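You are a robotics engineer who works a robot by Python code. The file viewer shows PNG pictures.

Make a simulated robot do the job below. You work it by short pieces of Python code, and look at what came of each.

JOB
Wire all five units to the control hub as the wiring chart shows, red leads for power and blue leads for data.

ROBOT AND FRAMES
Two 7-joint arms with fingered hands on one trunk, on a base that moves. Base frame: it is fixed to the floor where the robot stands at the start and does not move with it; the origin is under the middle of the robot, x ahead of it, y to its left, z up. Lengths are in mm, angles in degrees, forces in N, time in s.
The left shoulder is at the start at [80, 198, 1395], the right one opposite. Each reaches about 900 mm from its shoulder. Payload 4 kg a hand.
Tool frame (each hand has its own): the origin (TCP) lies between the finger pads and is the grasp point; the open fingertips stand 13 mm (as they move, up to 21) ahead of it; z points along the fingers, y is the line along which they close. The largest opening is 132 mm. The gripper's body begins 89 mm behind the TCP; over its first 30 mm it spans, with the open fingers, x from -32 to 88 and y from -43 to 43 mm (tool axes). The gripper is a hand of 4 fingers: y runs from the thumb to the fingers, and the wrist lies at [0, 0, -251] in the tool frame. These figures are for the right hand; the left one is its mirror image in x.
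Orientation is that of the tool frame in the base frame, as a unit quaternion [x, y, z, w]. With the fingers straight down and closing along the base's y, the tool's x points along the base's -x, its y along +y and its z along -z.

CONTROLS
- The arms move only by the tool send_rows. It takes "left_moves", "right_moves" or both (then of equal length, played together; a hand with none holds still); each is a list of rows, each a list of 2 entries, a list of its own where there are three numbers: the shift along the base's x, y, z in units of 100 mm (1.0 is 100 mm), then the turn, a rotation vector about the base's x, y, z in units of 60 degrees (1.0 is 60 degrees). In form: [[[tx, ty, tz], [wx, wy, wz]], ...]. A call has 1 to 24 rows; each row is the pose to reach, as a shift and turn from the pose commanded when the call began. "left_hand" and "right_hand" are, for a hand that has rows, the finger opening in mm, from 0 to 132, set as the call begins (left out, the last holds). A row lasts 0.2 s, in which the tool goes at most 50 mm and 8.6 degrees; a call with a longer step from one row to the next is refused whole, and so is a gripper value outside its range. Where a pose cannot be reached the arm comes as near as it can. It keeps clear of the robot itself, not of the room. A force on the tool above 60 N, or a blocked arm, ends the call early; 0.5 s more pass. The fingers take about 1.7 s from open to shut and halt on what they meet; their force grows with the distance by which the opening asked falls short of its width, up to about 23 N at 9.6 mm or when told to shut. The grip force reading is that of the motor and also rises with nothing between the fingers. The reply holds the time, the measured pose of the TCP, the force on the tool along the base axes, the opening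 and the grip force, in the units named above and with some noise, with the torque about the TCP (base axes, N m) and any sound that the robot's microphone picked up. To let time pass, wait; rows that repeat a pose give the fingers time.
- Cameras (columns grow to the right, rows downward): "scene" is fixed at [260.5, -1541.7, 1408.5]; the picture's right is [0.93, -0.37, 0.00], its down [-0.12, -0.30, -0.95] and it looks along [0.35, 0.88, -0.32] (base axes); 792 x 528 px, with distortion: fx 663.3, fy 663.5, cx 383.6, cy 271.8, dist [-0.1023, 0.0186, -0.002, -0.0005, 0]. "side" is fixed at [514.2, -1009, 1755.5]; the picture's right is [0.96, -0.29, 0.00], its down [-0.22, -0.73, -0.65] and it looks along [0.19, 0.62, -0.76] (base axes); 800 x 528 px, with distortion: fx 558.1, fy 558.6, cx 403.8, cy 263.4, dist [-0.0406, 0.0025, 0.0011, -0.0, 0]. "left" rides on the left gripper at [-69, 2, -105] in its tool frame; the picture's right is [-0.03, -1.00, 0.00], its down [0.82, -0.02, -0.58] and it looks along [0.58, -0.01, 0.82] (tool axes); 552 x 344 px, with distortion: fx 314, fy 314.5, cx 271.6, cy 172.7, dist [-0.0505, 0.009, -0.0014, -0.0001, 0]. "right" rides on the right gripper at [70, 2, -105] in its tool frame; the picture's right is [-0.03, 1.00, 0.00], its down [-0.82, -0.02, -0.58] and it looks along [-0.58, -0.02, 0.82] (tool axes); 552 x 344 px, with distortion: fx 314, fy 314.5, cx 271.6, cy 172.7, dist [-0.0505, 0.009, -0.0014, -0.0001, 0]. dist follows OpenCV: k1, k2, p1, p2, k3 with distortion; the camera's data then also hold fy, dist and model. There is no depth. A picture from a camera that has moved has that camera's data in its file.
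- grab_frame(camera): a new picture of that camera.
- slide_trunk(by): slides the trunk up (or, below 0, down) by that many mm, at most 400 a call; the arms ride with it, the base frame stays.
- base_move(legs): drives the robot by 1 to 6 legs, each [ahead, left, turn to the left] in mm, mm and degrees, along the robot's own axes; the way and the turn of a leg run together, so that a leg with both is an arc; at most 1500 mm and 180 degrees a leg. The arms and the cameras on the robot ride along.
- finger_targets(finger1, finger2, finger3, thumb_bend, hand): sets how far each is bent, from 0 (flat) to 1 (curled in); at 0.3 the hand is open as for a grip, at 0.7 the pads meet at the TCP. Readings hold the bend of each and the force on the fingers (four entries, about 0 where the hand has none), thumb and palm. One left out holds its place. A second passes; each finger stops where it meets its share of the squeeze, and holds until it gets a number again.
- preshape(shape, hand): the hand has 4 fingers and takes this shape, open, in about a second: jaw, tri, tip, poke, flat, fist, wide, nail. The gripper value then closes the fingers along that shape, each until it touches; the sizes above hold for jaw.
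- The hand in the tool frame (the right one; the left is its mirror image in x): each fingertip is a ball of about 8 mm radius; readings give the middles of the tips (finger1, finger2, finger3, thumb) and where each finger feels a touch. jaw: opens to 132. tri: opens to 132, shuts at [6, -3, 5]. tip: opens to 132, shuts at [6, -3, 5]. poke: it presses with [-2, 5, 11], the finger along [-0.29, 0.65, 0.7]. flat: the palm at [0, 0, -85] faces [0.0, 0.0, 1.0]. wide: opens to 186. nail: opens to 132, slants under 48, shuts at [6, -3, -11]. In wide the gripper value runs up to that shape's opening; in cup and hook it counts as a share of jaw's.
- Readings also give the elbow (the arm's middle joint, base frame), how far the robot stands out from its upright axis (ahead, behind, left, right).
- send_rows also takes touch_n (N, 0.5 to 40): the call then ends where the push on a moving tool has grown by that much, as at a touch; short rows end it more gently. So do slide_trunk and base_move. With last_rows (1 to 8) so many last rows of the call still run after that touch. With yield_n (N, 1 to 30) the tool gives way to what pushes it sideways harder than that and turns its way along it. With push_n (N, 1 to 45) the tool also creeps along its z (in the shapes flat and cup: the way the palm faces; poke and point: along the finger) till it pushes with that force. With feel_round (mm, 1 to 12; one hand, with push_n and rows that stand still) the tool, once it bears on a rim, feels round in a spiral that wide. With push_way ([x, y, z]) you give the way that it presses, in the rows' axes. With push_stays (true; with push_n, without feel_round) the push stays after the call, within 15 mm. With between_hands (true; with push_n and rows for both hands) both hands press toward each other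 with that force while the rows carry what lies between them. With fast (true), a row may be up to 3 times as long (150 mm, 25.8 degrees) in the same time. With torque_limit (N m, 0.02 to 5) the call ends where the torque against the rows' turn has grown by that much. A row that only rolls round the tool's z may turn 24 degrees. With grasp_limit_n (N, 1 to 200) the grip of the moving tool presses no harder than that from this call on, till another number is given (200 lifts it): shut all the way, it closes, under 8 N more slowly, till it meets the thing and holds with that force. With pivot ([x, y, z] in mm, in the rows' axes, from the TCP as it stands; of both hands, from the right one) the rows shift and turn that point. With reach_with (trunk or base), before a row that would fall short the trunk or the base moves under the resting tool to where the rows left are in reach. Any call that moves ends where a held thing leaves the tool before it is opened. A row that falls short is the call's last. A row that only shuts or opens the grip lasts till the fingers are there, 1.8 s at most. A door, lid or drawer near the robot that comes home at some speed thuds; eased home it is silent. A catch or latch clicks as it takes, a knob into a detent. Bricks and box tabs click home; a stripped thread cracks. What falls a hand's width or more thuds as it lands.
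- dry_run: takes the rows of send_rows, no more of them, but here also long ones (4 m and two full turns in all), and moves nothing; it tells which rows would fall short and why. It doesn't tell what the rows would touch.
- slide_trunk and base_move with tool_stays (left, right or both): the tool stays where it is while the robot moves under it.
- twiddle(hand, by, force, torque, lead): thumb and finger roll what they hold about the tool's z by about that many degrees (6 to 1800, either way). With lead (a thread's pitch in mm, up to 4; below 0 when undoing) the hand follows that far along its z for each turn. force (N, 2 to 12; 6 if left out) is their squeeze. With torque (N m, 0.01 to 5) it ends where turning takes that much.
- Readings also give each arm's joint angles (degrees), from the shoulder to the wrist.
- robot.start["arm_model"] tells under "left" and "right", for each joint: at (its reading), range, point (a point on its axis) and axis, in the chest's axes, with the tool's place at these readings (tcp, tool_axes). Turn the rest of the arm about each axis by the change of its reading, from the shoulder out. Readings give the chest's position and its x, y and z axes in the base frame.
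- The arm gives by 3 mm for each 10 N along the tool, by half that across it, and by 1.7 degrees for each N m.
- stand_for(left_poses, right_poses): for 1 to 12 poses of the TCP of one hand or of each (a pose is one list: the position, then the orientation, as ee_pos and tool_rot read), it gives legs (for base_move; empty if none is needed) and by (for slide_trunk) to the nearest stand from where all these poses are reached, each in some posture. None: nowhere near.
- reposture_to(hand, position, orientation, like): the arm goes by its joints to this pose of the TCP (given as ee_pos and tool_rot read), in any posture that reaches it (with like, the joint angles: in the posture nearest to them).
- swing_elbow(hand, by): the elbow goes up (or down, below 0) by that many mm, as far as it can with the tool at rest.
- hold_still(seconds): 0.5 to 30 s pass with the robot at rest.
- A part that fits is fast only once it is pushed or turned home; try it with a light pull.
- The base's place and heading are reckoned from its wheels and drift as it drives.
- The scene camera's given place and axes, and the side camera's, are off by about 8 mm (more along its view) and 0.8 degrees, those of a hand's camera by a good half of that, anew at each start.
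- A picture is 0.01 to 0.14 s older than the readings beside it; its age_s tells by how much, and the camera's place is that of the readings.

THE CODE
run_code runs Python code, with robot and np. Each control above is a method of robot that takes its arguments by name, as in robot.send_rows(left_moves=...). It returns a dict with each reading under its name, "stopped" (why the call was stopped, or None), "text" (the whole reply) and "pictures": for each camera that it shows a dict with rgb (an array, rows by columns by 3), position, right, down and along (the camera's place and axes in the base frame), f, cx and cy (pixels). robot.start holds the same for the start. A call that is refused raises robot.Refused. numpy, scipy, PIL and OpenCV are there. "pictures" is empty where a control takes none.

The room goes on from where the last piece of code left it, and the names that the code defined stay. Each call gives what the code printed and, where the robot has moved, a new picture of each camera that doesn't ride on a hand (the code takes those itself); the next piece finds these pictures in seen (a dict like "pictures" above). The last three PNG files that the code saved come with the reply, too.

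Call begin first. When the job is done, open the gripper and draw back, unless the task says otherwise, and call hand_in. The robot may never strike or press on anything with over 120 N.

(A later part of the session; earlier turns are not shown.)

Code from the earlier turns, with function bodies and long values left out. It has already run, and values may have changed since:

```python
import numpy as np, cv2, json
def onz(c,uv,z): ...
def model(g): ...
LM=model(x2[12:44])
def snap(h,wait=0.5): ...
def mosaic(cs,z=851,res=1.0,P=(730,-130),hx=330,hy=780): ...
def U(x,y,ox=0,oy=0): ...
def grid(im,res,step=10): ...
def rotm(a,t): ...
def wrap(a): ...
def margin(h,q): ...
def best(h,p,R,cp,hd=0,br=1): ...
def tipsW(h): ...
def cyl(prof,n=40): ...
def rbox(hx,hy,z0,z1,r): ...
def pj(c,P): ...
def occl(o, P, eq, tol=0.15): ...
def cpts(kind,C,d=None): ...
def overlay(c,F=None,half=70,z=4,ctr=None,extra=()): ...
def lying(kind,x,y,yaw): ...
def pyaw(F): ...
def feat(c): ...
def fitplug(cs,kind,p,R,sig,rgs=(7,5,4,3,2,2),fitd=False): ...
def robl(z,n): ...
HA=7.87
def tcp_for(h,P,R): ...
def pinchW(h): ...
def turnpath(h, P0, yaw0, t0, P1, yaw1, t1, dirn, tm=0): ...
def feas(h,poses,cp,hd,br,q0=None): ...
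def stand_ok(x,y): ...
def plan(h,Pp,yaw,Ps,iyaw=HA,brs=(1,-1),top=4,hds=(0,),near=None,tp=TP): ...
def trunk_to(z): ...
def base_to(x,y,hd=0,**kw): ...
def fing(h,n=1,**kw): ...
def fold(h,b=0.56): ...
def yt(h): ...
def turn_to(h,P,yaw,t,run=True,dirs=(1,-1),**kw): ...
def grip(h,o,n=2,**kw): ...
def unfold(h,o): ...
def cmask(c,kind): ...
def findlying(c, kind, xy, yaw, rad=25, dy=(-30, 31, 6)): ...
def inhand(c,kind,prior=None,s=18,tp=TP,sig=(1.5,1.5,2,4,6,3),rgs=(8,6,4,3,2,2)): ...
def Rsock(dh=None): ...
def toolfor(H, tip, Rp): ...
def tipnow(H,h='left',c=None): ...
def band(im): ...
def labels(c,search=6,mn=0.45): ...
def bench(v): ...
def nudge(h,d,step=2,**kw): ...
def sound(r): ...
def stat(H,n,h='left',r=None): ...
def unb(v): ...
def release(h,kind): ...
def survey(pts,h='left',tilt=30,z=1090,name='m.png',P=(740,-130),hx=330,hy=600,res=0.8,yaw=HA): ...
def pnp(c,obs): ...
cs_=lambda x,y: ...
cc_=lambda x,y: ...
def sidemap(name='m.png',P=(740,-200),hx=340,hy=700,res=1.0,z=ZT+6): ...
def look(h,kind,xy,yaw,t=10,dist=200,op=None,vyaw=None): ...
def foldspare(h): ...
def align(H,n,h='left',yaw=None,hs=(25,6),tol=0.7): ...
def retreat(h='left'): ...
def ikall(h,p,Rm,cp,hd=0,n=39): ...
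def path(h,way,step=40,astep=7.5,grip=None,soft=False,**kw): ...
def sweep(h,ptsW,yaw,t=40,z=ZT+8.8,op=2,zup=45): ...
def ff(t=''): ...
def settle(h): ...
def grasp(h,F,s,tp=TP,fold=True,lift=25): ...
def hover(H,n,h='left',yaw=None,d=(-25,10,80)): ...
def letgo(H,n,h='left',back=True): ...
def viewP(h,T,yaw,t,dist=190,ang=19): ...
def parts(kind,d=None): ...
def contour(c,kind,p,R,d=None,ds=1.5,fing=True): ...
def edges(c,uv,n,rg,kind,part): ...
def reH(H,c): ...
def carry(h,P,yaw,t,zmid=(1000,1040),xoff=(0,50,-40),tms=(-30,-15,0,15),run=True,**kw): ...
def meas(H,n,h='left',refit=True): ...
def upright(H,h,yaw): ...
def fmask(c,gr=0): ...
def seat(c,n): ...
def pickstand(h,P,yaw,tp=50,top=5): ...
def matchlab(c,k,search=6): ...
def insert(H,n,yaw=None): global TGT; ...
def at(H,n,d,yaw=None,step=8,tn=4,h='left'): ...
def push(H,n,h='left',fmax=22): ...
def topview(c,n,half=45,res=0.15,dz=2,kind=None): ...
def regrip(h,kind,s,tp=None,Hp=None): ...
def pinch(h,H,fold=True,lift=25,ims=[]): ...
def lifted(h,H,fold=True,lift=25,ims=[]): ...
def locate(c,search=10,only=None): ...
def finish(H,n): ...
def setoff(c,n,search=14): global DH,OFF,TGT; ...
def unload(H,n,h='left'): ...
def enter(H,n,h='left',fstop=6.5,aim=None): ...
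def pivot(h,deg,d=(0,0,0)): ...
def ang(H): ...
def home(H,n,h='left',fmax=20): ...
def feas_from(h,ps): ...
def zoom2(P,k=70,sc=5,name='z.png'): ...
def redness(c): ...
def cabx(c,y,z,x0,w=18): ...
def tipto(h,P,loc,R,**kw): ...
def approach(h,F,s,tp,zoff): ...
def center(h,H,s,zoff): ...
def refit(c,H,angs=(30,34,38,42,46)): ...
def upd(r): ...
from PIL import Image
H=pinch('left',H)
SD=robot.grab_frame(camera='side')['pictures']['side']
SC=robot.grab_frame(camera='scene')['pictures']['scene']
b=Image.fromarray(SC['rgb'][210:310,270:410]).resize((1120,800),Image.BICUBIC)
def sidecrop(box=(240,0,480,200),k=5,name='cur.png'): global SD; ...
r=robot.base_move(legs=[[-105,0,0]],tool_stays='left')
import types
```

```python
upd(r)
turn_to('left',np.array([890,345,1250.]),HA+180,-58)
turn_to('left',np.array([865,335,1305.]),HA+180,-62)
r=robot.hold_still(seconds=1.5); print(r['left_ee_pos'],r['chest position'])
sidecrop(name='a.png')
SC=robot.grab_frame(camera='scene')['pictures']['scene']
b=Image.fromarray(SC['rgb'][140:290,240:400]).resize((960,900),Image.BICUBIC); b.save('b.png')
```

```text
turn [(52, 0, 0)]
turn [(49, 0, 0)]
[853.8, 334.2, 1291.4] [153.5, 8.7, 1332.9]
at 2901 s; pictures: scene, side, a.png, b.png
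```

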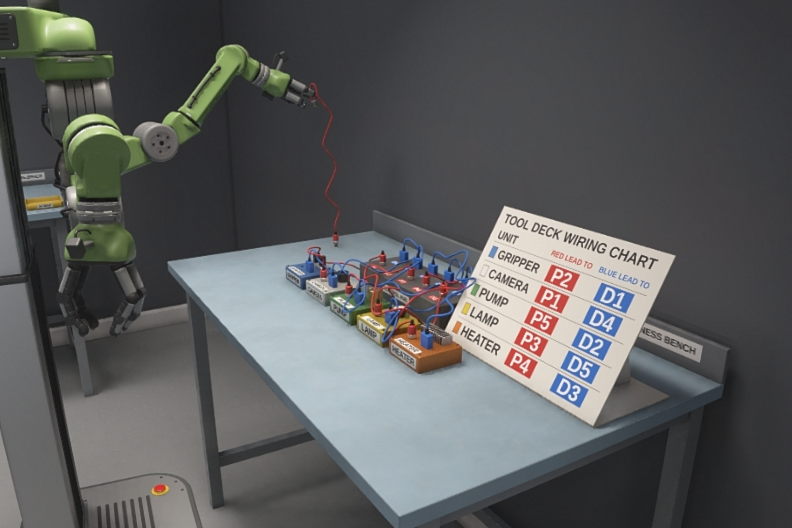

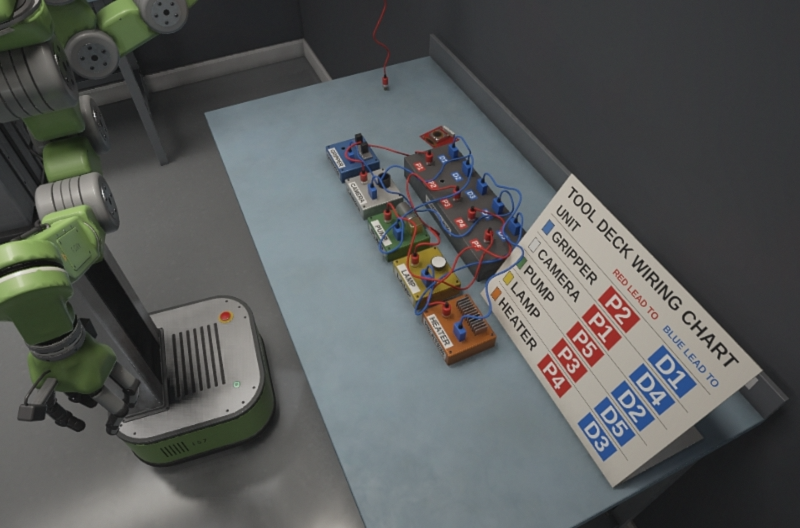

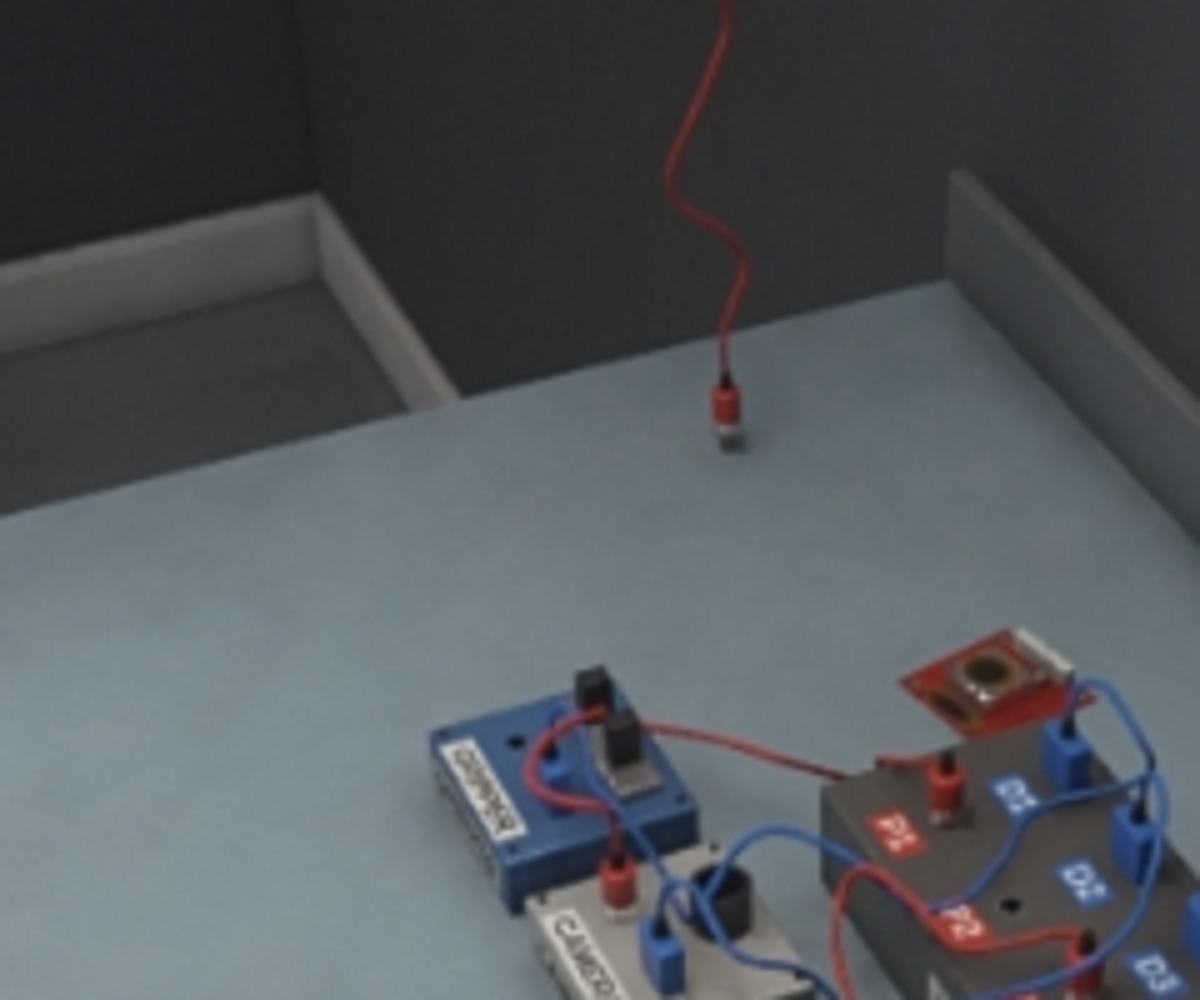

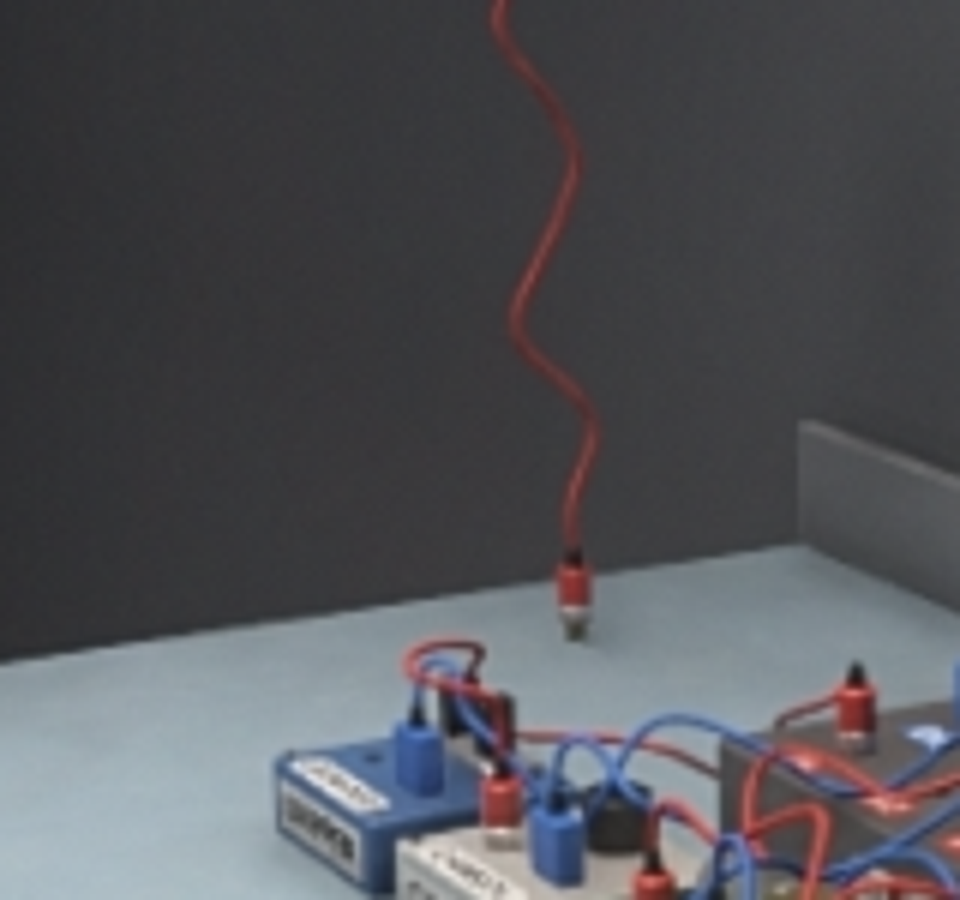

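```python
print(onz(SD,(386,89),851))
turn_to('left',np.array([850,345,1330.]),HA+180,-50,step=12)
turn_to('left',np.array([790,345,1330.]),HA+180,-45,step=8)
r=robot.hold_still(seconds=2.5); upd(r); print(r['left_ee_pos'],r['chest position'])
sidecrop(name='a.png')
SC=robot.grab_frame(camera='scene')['pictures']['scene']
b=Image.fromarray(SC['rgb'][140:290,240:400]).resize((960,900),Image.BICUBIC); b.save('b.png')
```

```text
[874.32 370.39 851.  ]
turn [(32, 0, 0)]
turn [(14, 0, 0)]
[774.1, 343.4, 1321.3] [153.5, 8.8, 1332.9]
at 2908 s; pictures: scene, side, a.png, b.png
```

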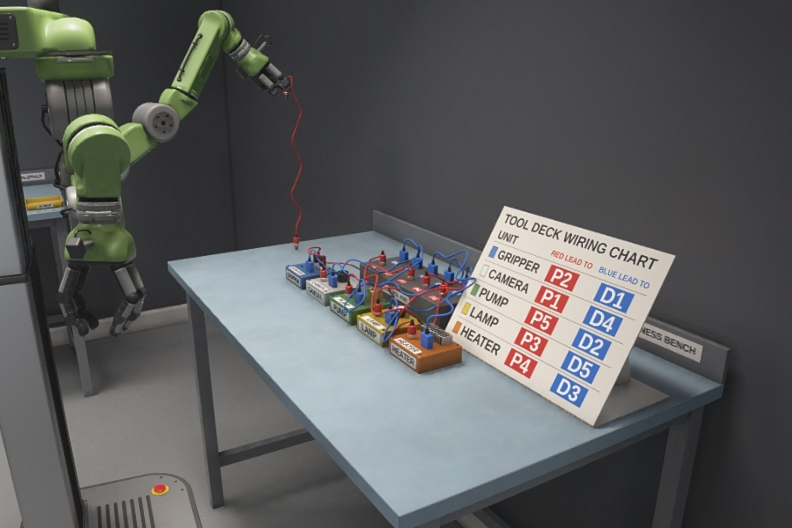

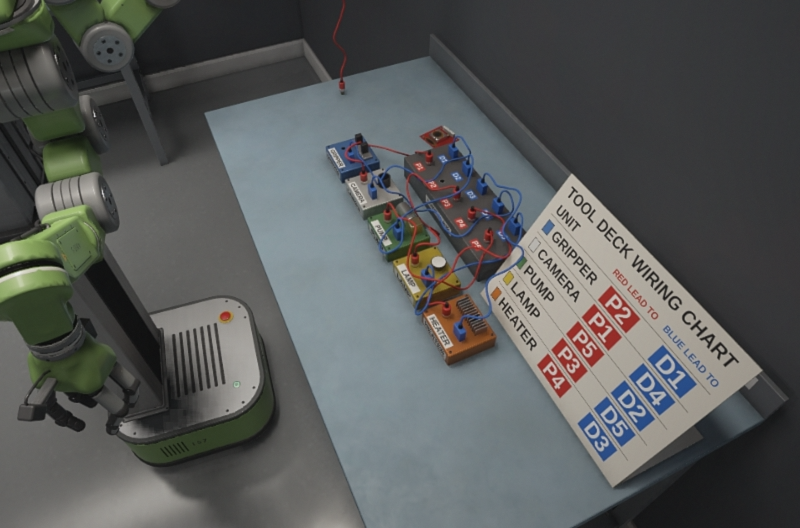

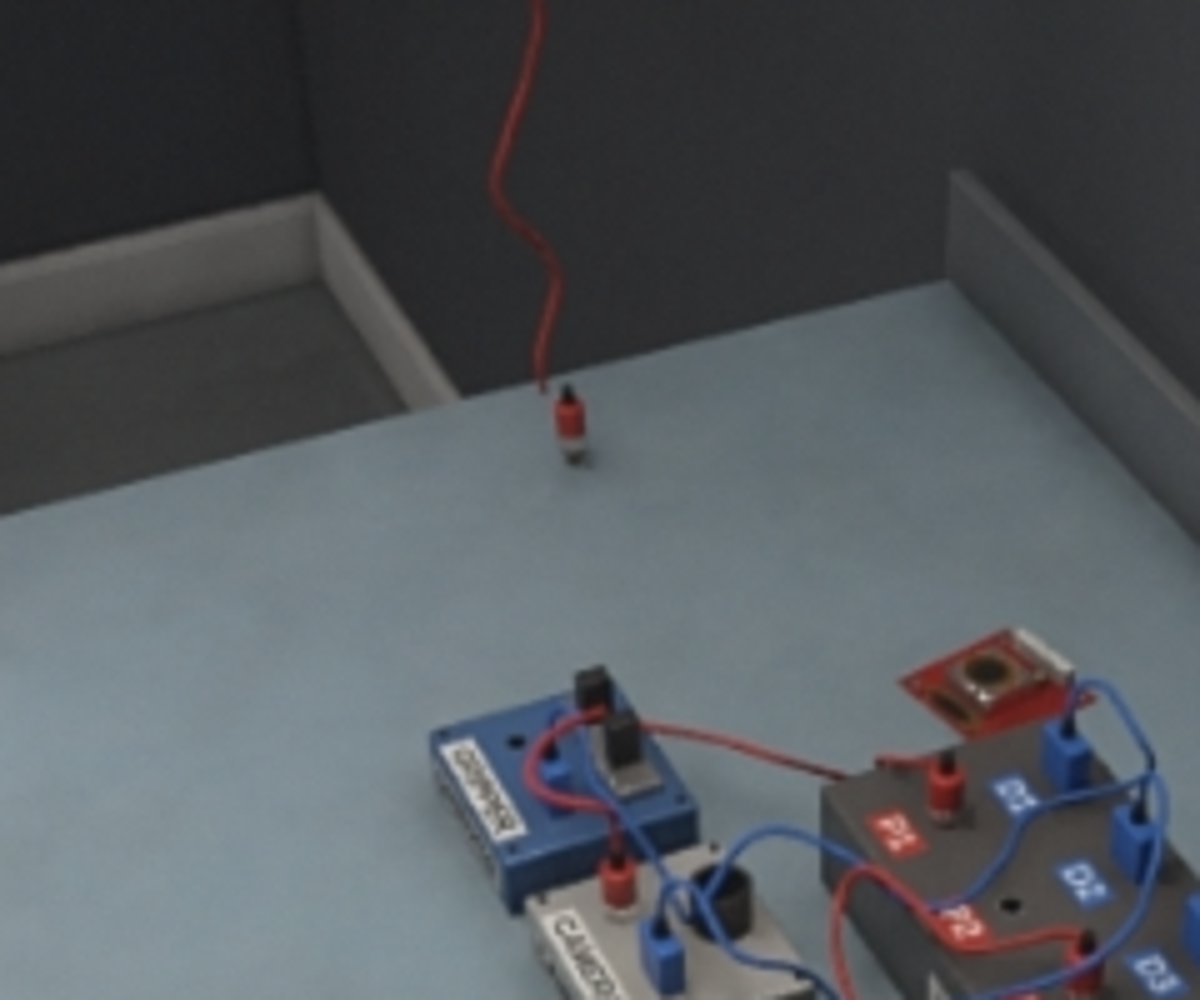

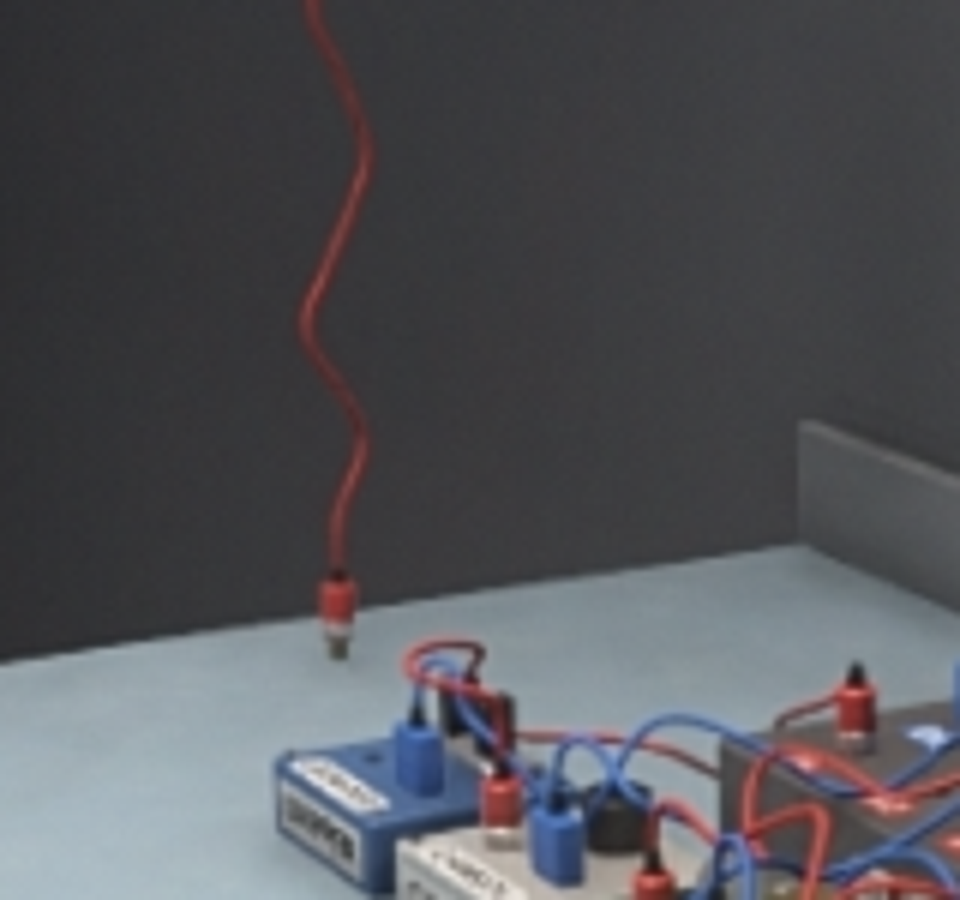

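```python
robot.hold_still(seconds=3)
turn_to('left',np.array([790,340,1303.]),HA+180,-45,step=4)
upd(robot.hold_still(seconds=1.5))
sidecrop(name='a.png')
turn_to('left',np.array([800,280,1285.]),HA+180,-45,step=8)
turn_to('left',np.array([815,215,1245.]),HA+180,-45,step=10)
upd(robot.hold_still(seconds=1))
sidecrop(name='b.png')
```

```text
turn [(15, 0, 0)]
turn [(18, 0, 0)]
turn [(23, 0, 0)]
at 2924 s; pictures: scene, side, a.png, b.png
```

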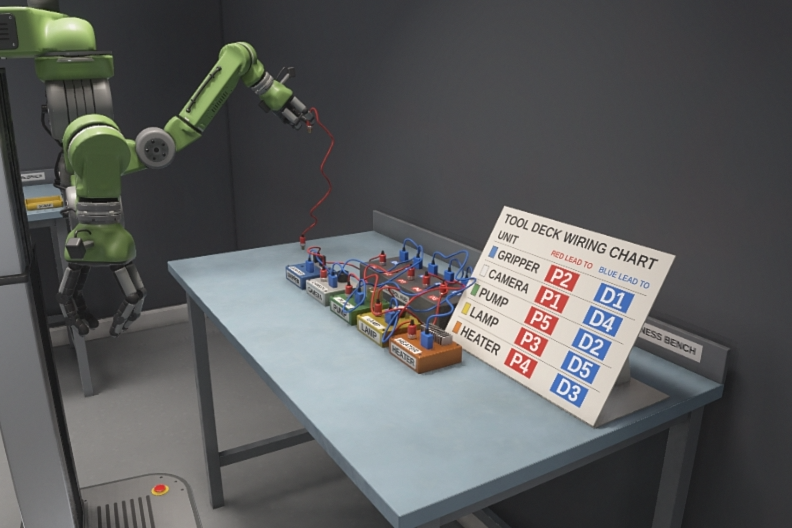

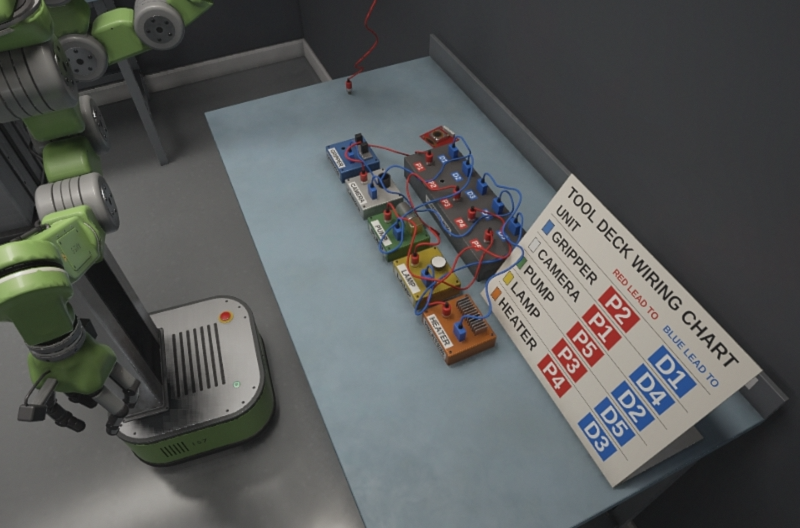

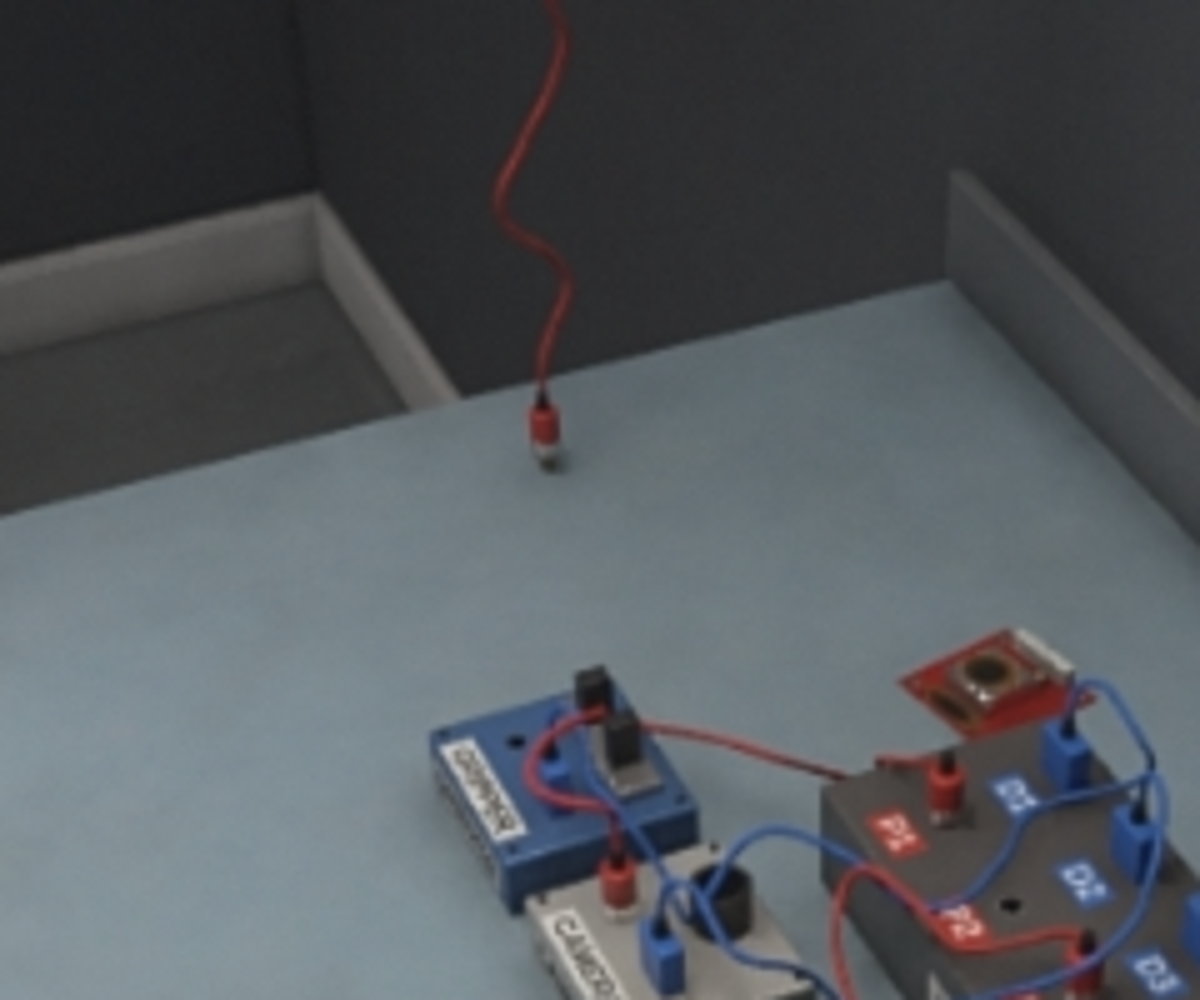

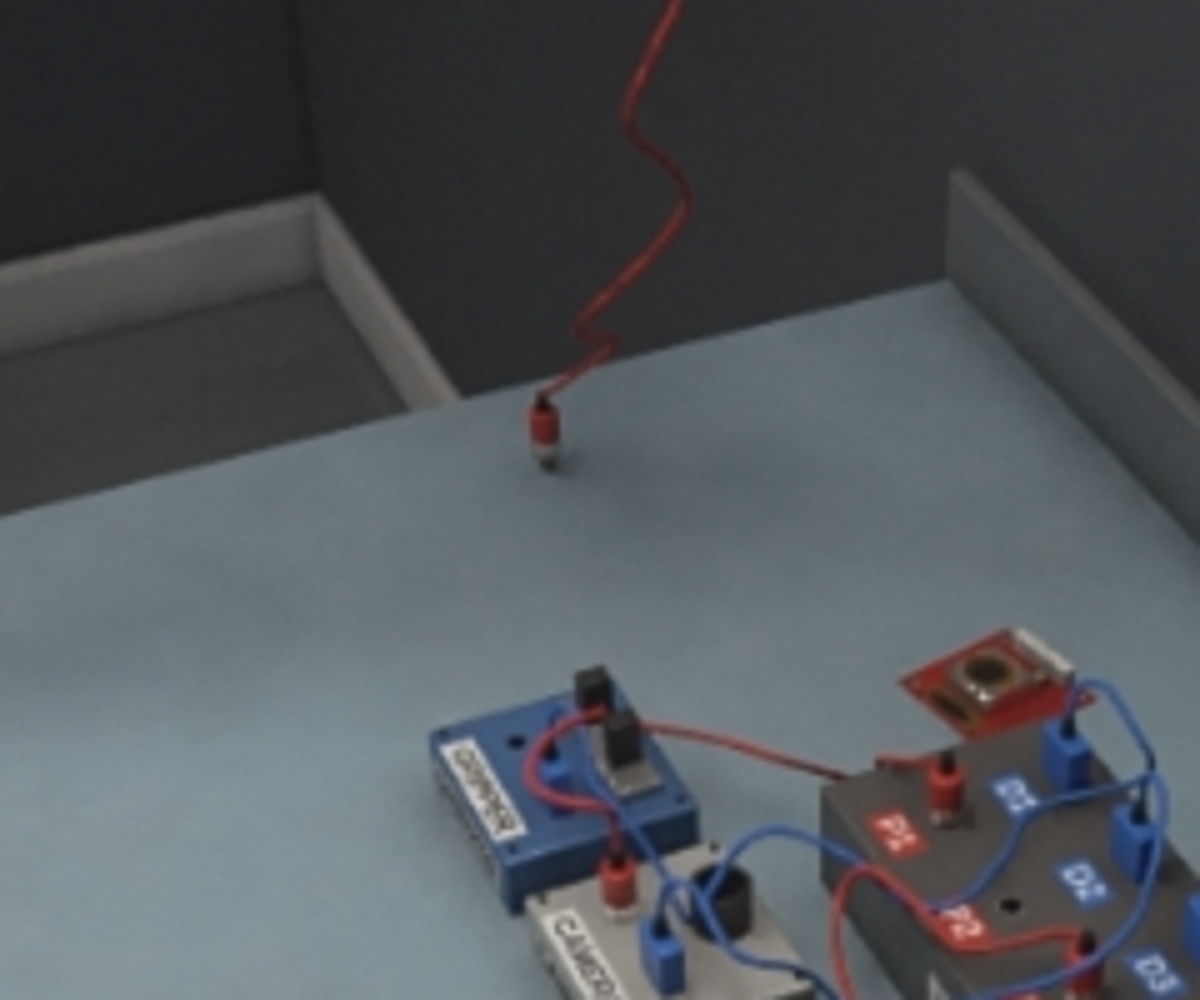

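```python
turn_to('left',np.array([840,130,1190.]),HA+180,-42,step=8)
upd(robot.hold_still(seconds=1))
sidecrop(name='a.png')
turn_to('left',np.array([865,50,1130.]),HA+180,-40,step=8)
upd(robot.hold_still(seconds=1))
sidecrop(name='b.png')
```

```text
turn [(25, 0, 0)]
turn [(24, 0, 0)]
at 2936 s; pictures: scene, side, a.png, b.png
```

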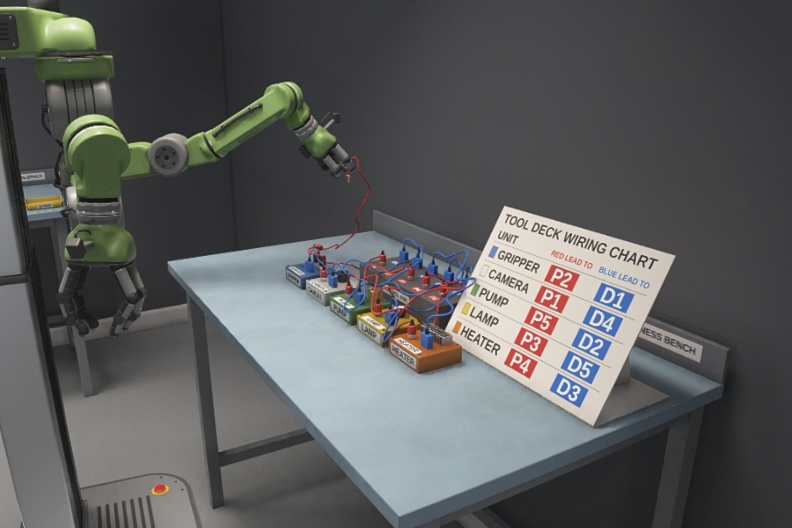

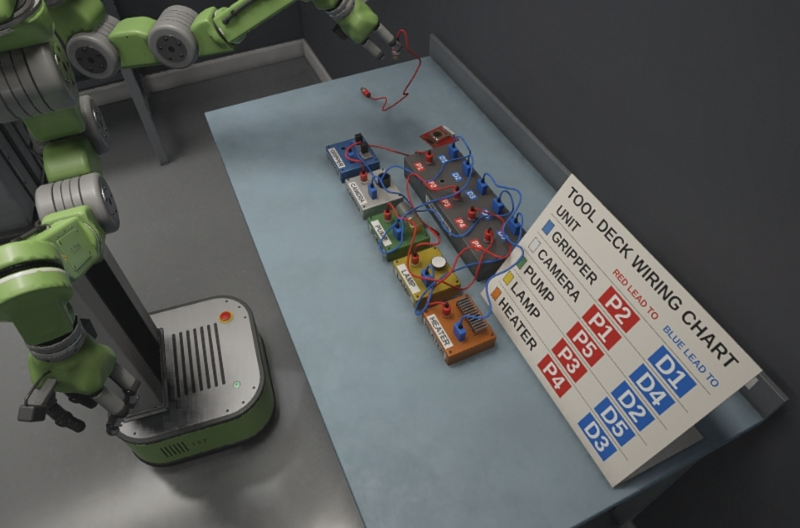

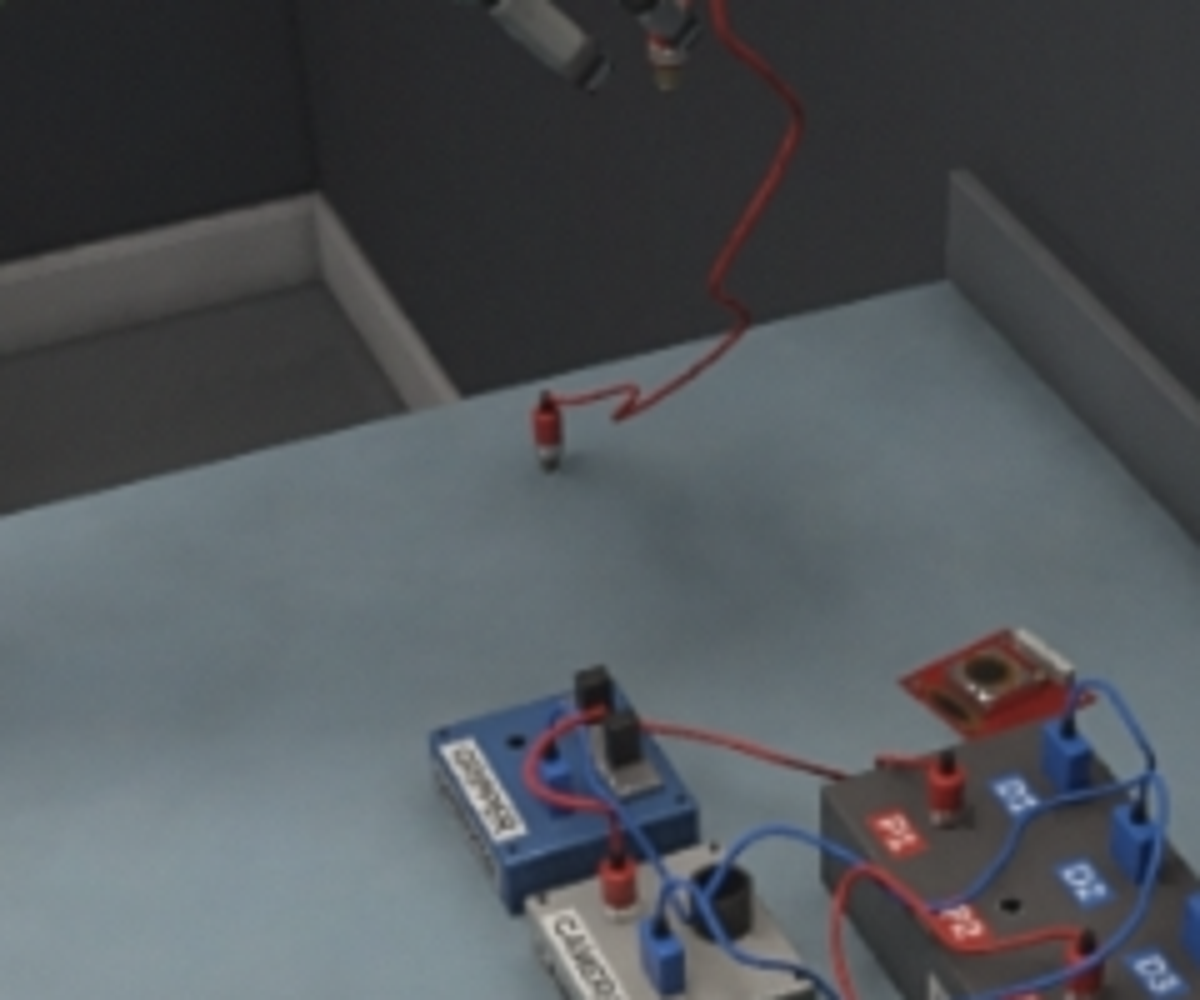

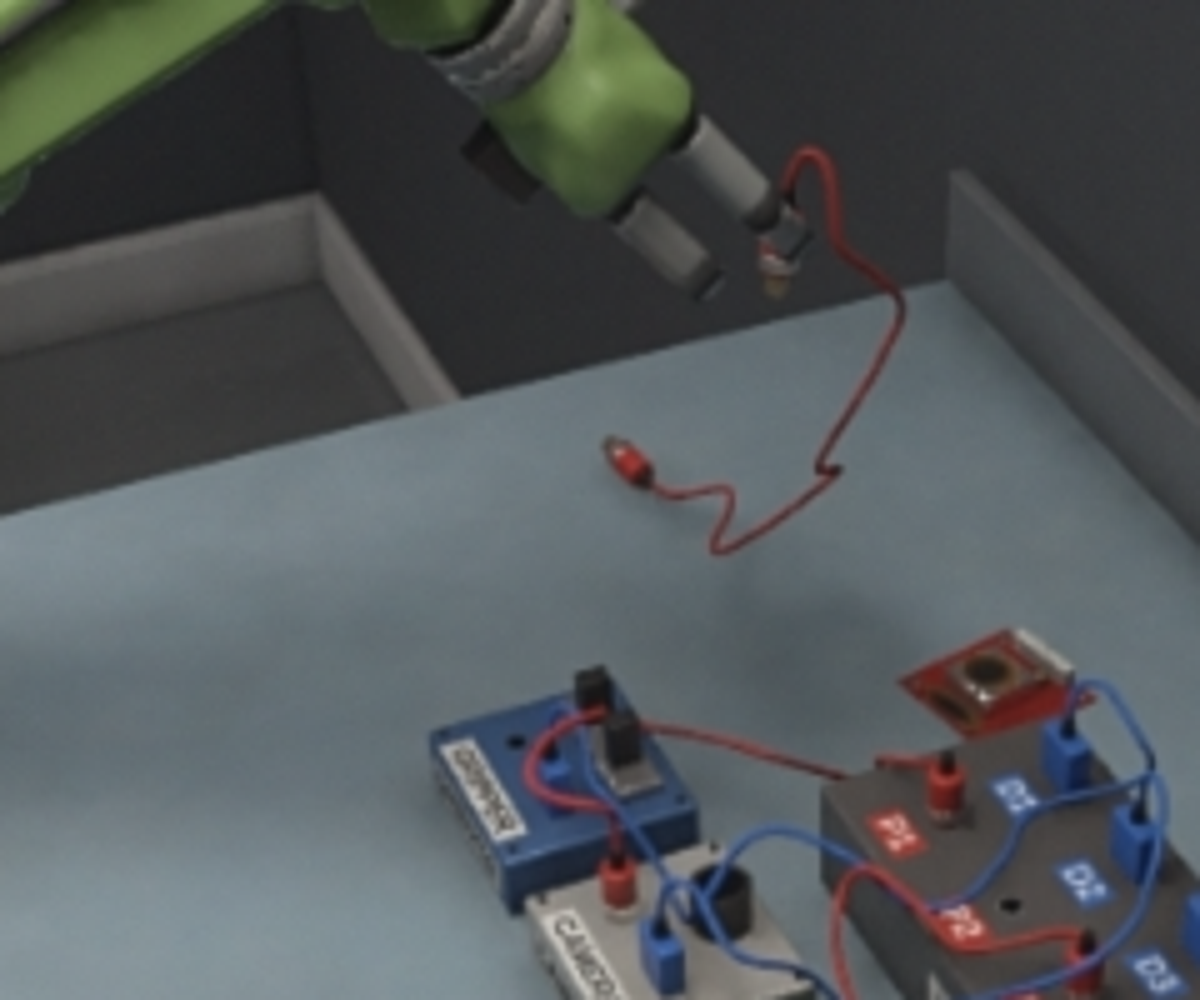

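```python
r=robot.base_move(legs=[[0,-130,0]],tool_stays='left'); upd(r); print(r['stopped'],r['left_ee_pos'],r['robot x, y, heading'])
r=robot.slide_trunk(by=45,tool_stays='left'); upd(r); print(r['stopped'],r['left_ee_pos'],r['chest position'])
turn_to('left',np.array([850,30,1085.]),HA+180,-38,step=10)
base_to(150,-290)
r=robot.hold_still(seconds=0.5); upd(r); print(r['left_ee_pos'],r['robot x, y, heading'],r['left_finger forces'])
sidecrop(box=(300,40,500,220),k=5,name='a.png')
c=snap('left')
Image.fromarray(c['rgb']).resize((1104,688)).save('cur.png')
```

```text
None [848.9, 49.8, 1121.4] [150.1, -120.4, -1.2]
None [848.9, 50.1, 1120.9] [152.0, -121.0, 1374.7]
turn [(36, 0, 0)]
base [148.5, -288.9, -1.1] chest [152.2, -293.0, 1374.3]
[833.7, -143.4, 1078.8] [148.5, -288.9, -1.1] [21.7, 0.0, 0.0, 0.0, 21.7, 0.0]
at 2946 s; pictures: scene, side, a.png, cur.png
```

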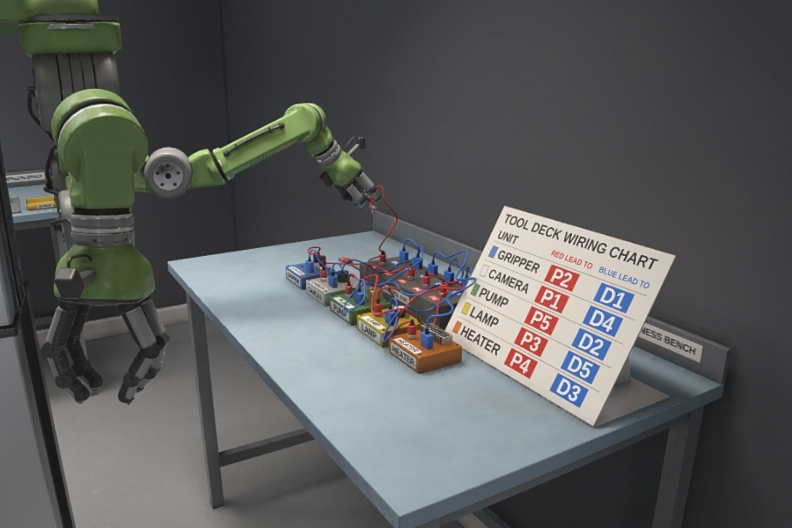

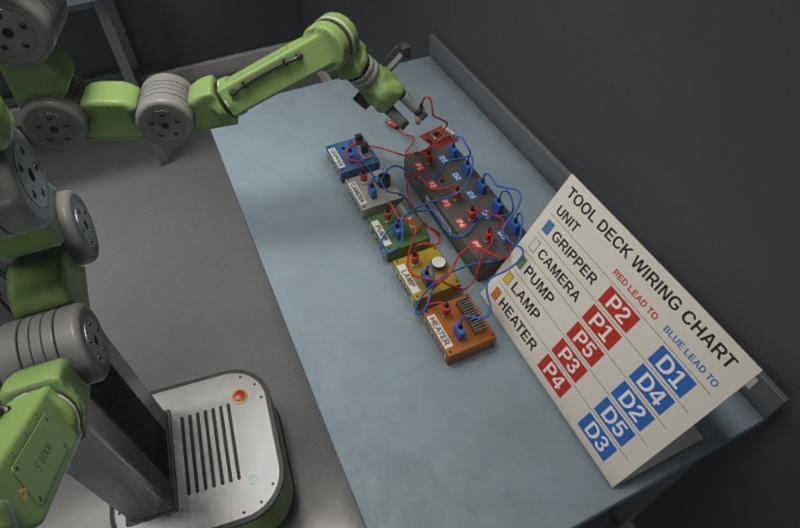

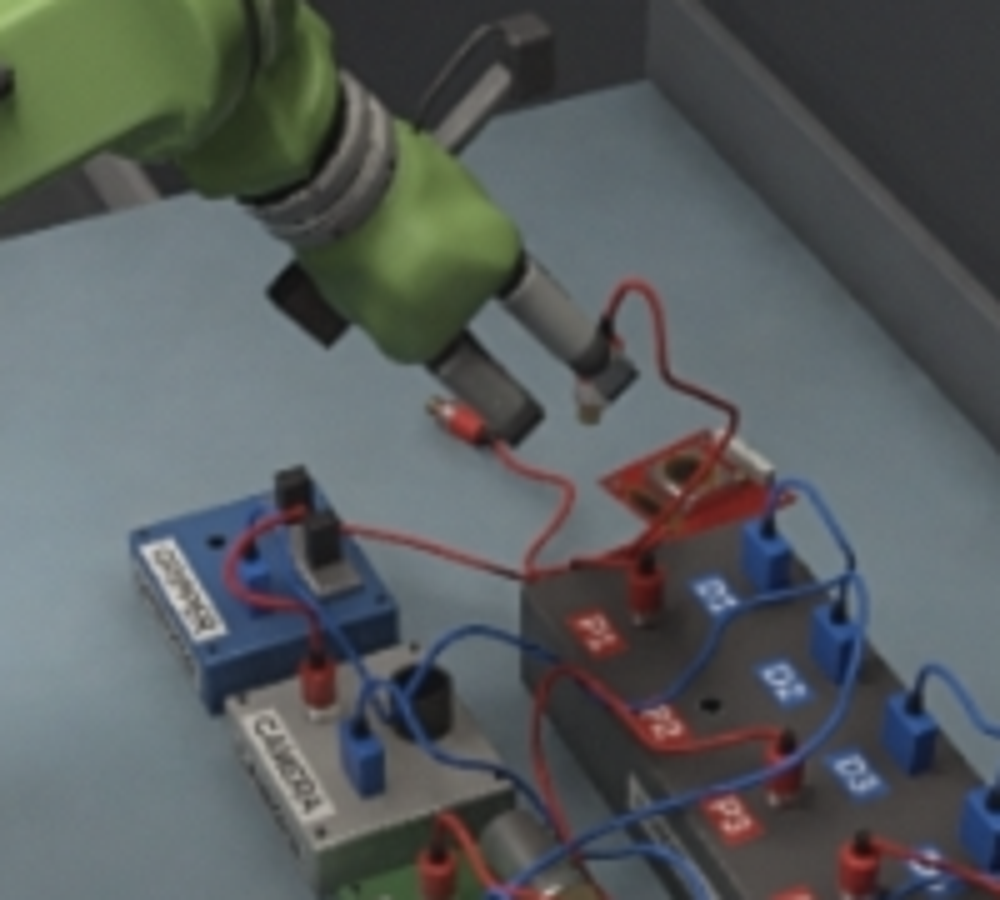

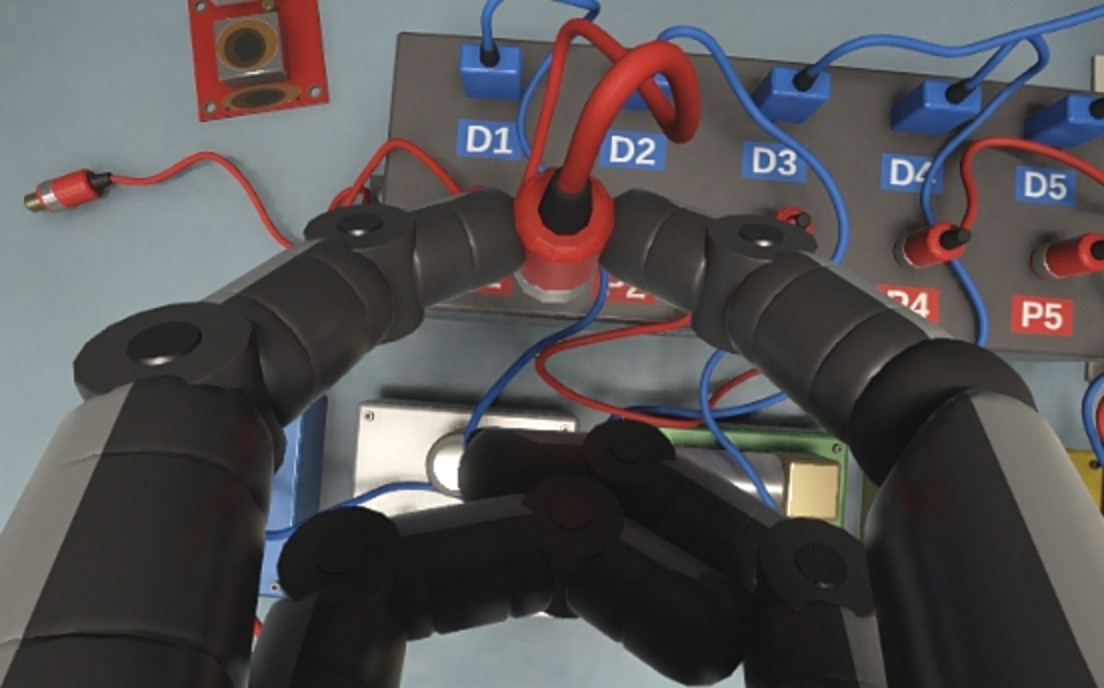

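```python
OFF=np.array([24.,-33.,0.])
n='P2';TGT=n
c=snap('left');H=refit(c,H);print(setoff(c,n));print(OFF)
```

```text
30 46.3 [ -0.67  -0.56 -18.75] 0.6 0.64
34 46.7 [ -0.5   -0.72 -18.64] 0.61 0.59
38 46.7 [ -0.6   -0.66 -18.68] 0.6 0.6
42 46.7 [ -0.52  -0.73 -18.71] 0.63 0.56
46 46.7 [ -0.53  -0.73 -18.74] 0.62 0.56
seen {}
labels {'D1': ([26.1, -38.29], 0.87), 'D2': ([22.67, -37.15], 0.78), 'D3': ([19.74, -39.15], 0.87), 'D4': ([16.59, -39.59], 0.75), 'P5': ([12.88, -37.14], 0.97), 'D5': ([13.42, -40.15], 0.9)}
OFF [ 22.66 -37.01   0.  ] DH -2.78
None
[ 22.66 -37.01   0.  ]
at 2946 s; pictures: scene, side
```

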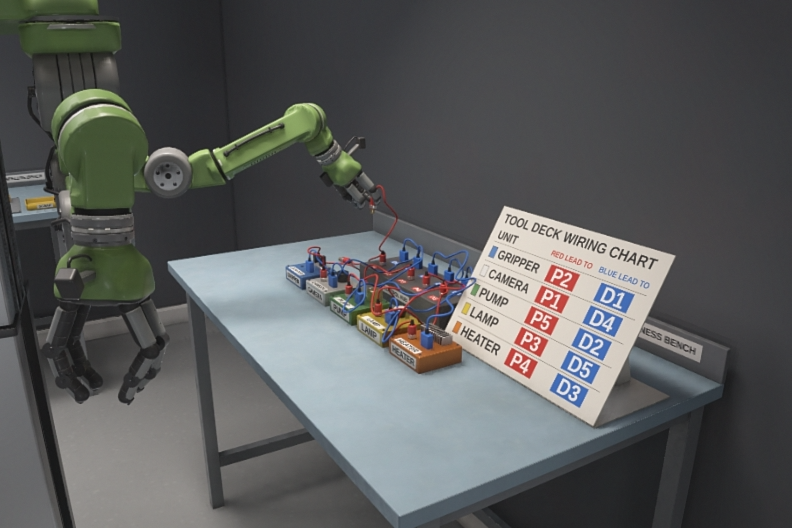

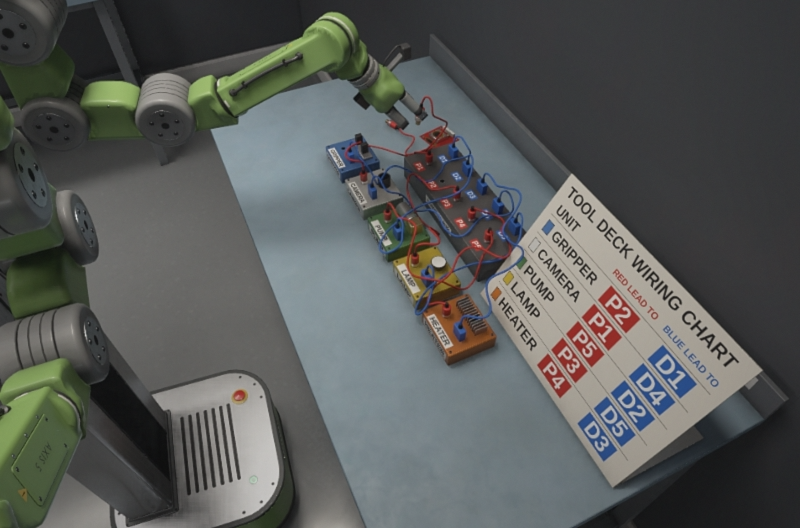

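```python
c=at(H,n,(-40,12,80))
c=at(H,n,(-22,8,48))
Image.fromarray(c['rgb']).resize((1104,688)).save('cur.png')
H=refit(c,H,angs=(42,46,50));setoff(c,n)
zoom2(LM[n]+[0,0,30],40,10)
```

```text
42 46.6 [ -0.72  -0.81 -19.13] 0.72 0.43
46 46.6 [ -0.82  -0.7  -19.08] 0.72 0.42
50 46.7 [ -0.83  -0.69 -19.11] 0.72 0.42
seen {}
labels {'D1': ([25.51, -39.0], 0.89), 'P2': ([22.1, -37.23], 0.85), 'D3': ([18.84, -39.36], 0.95), 'D4': ([15.49, -39.57], 0.72)}
OFF [ 21.94 -37.13   0.  ] DH -2.9
at 2953 s; pictures: scene, side, cur.png, z.png
```

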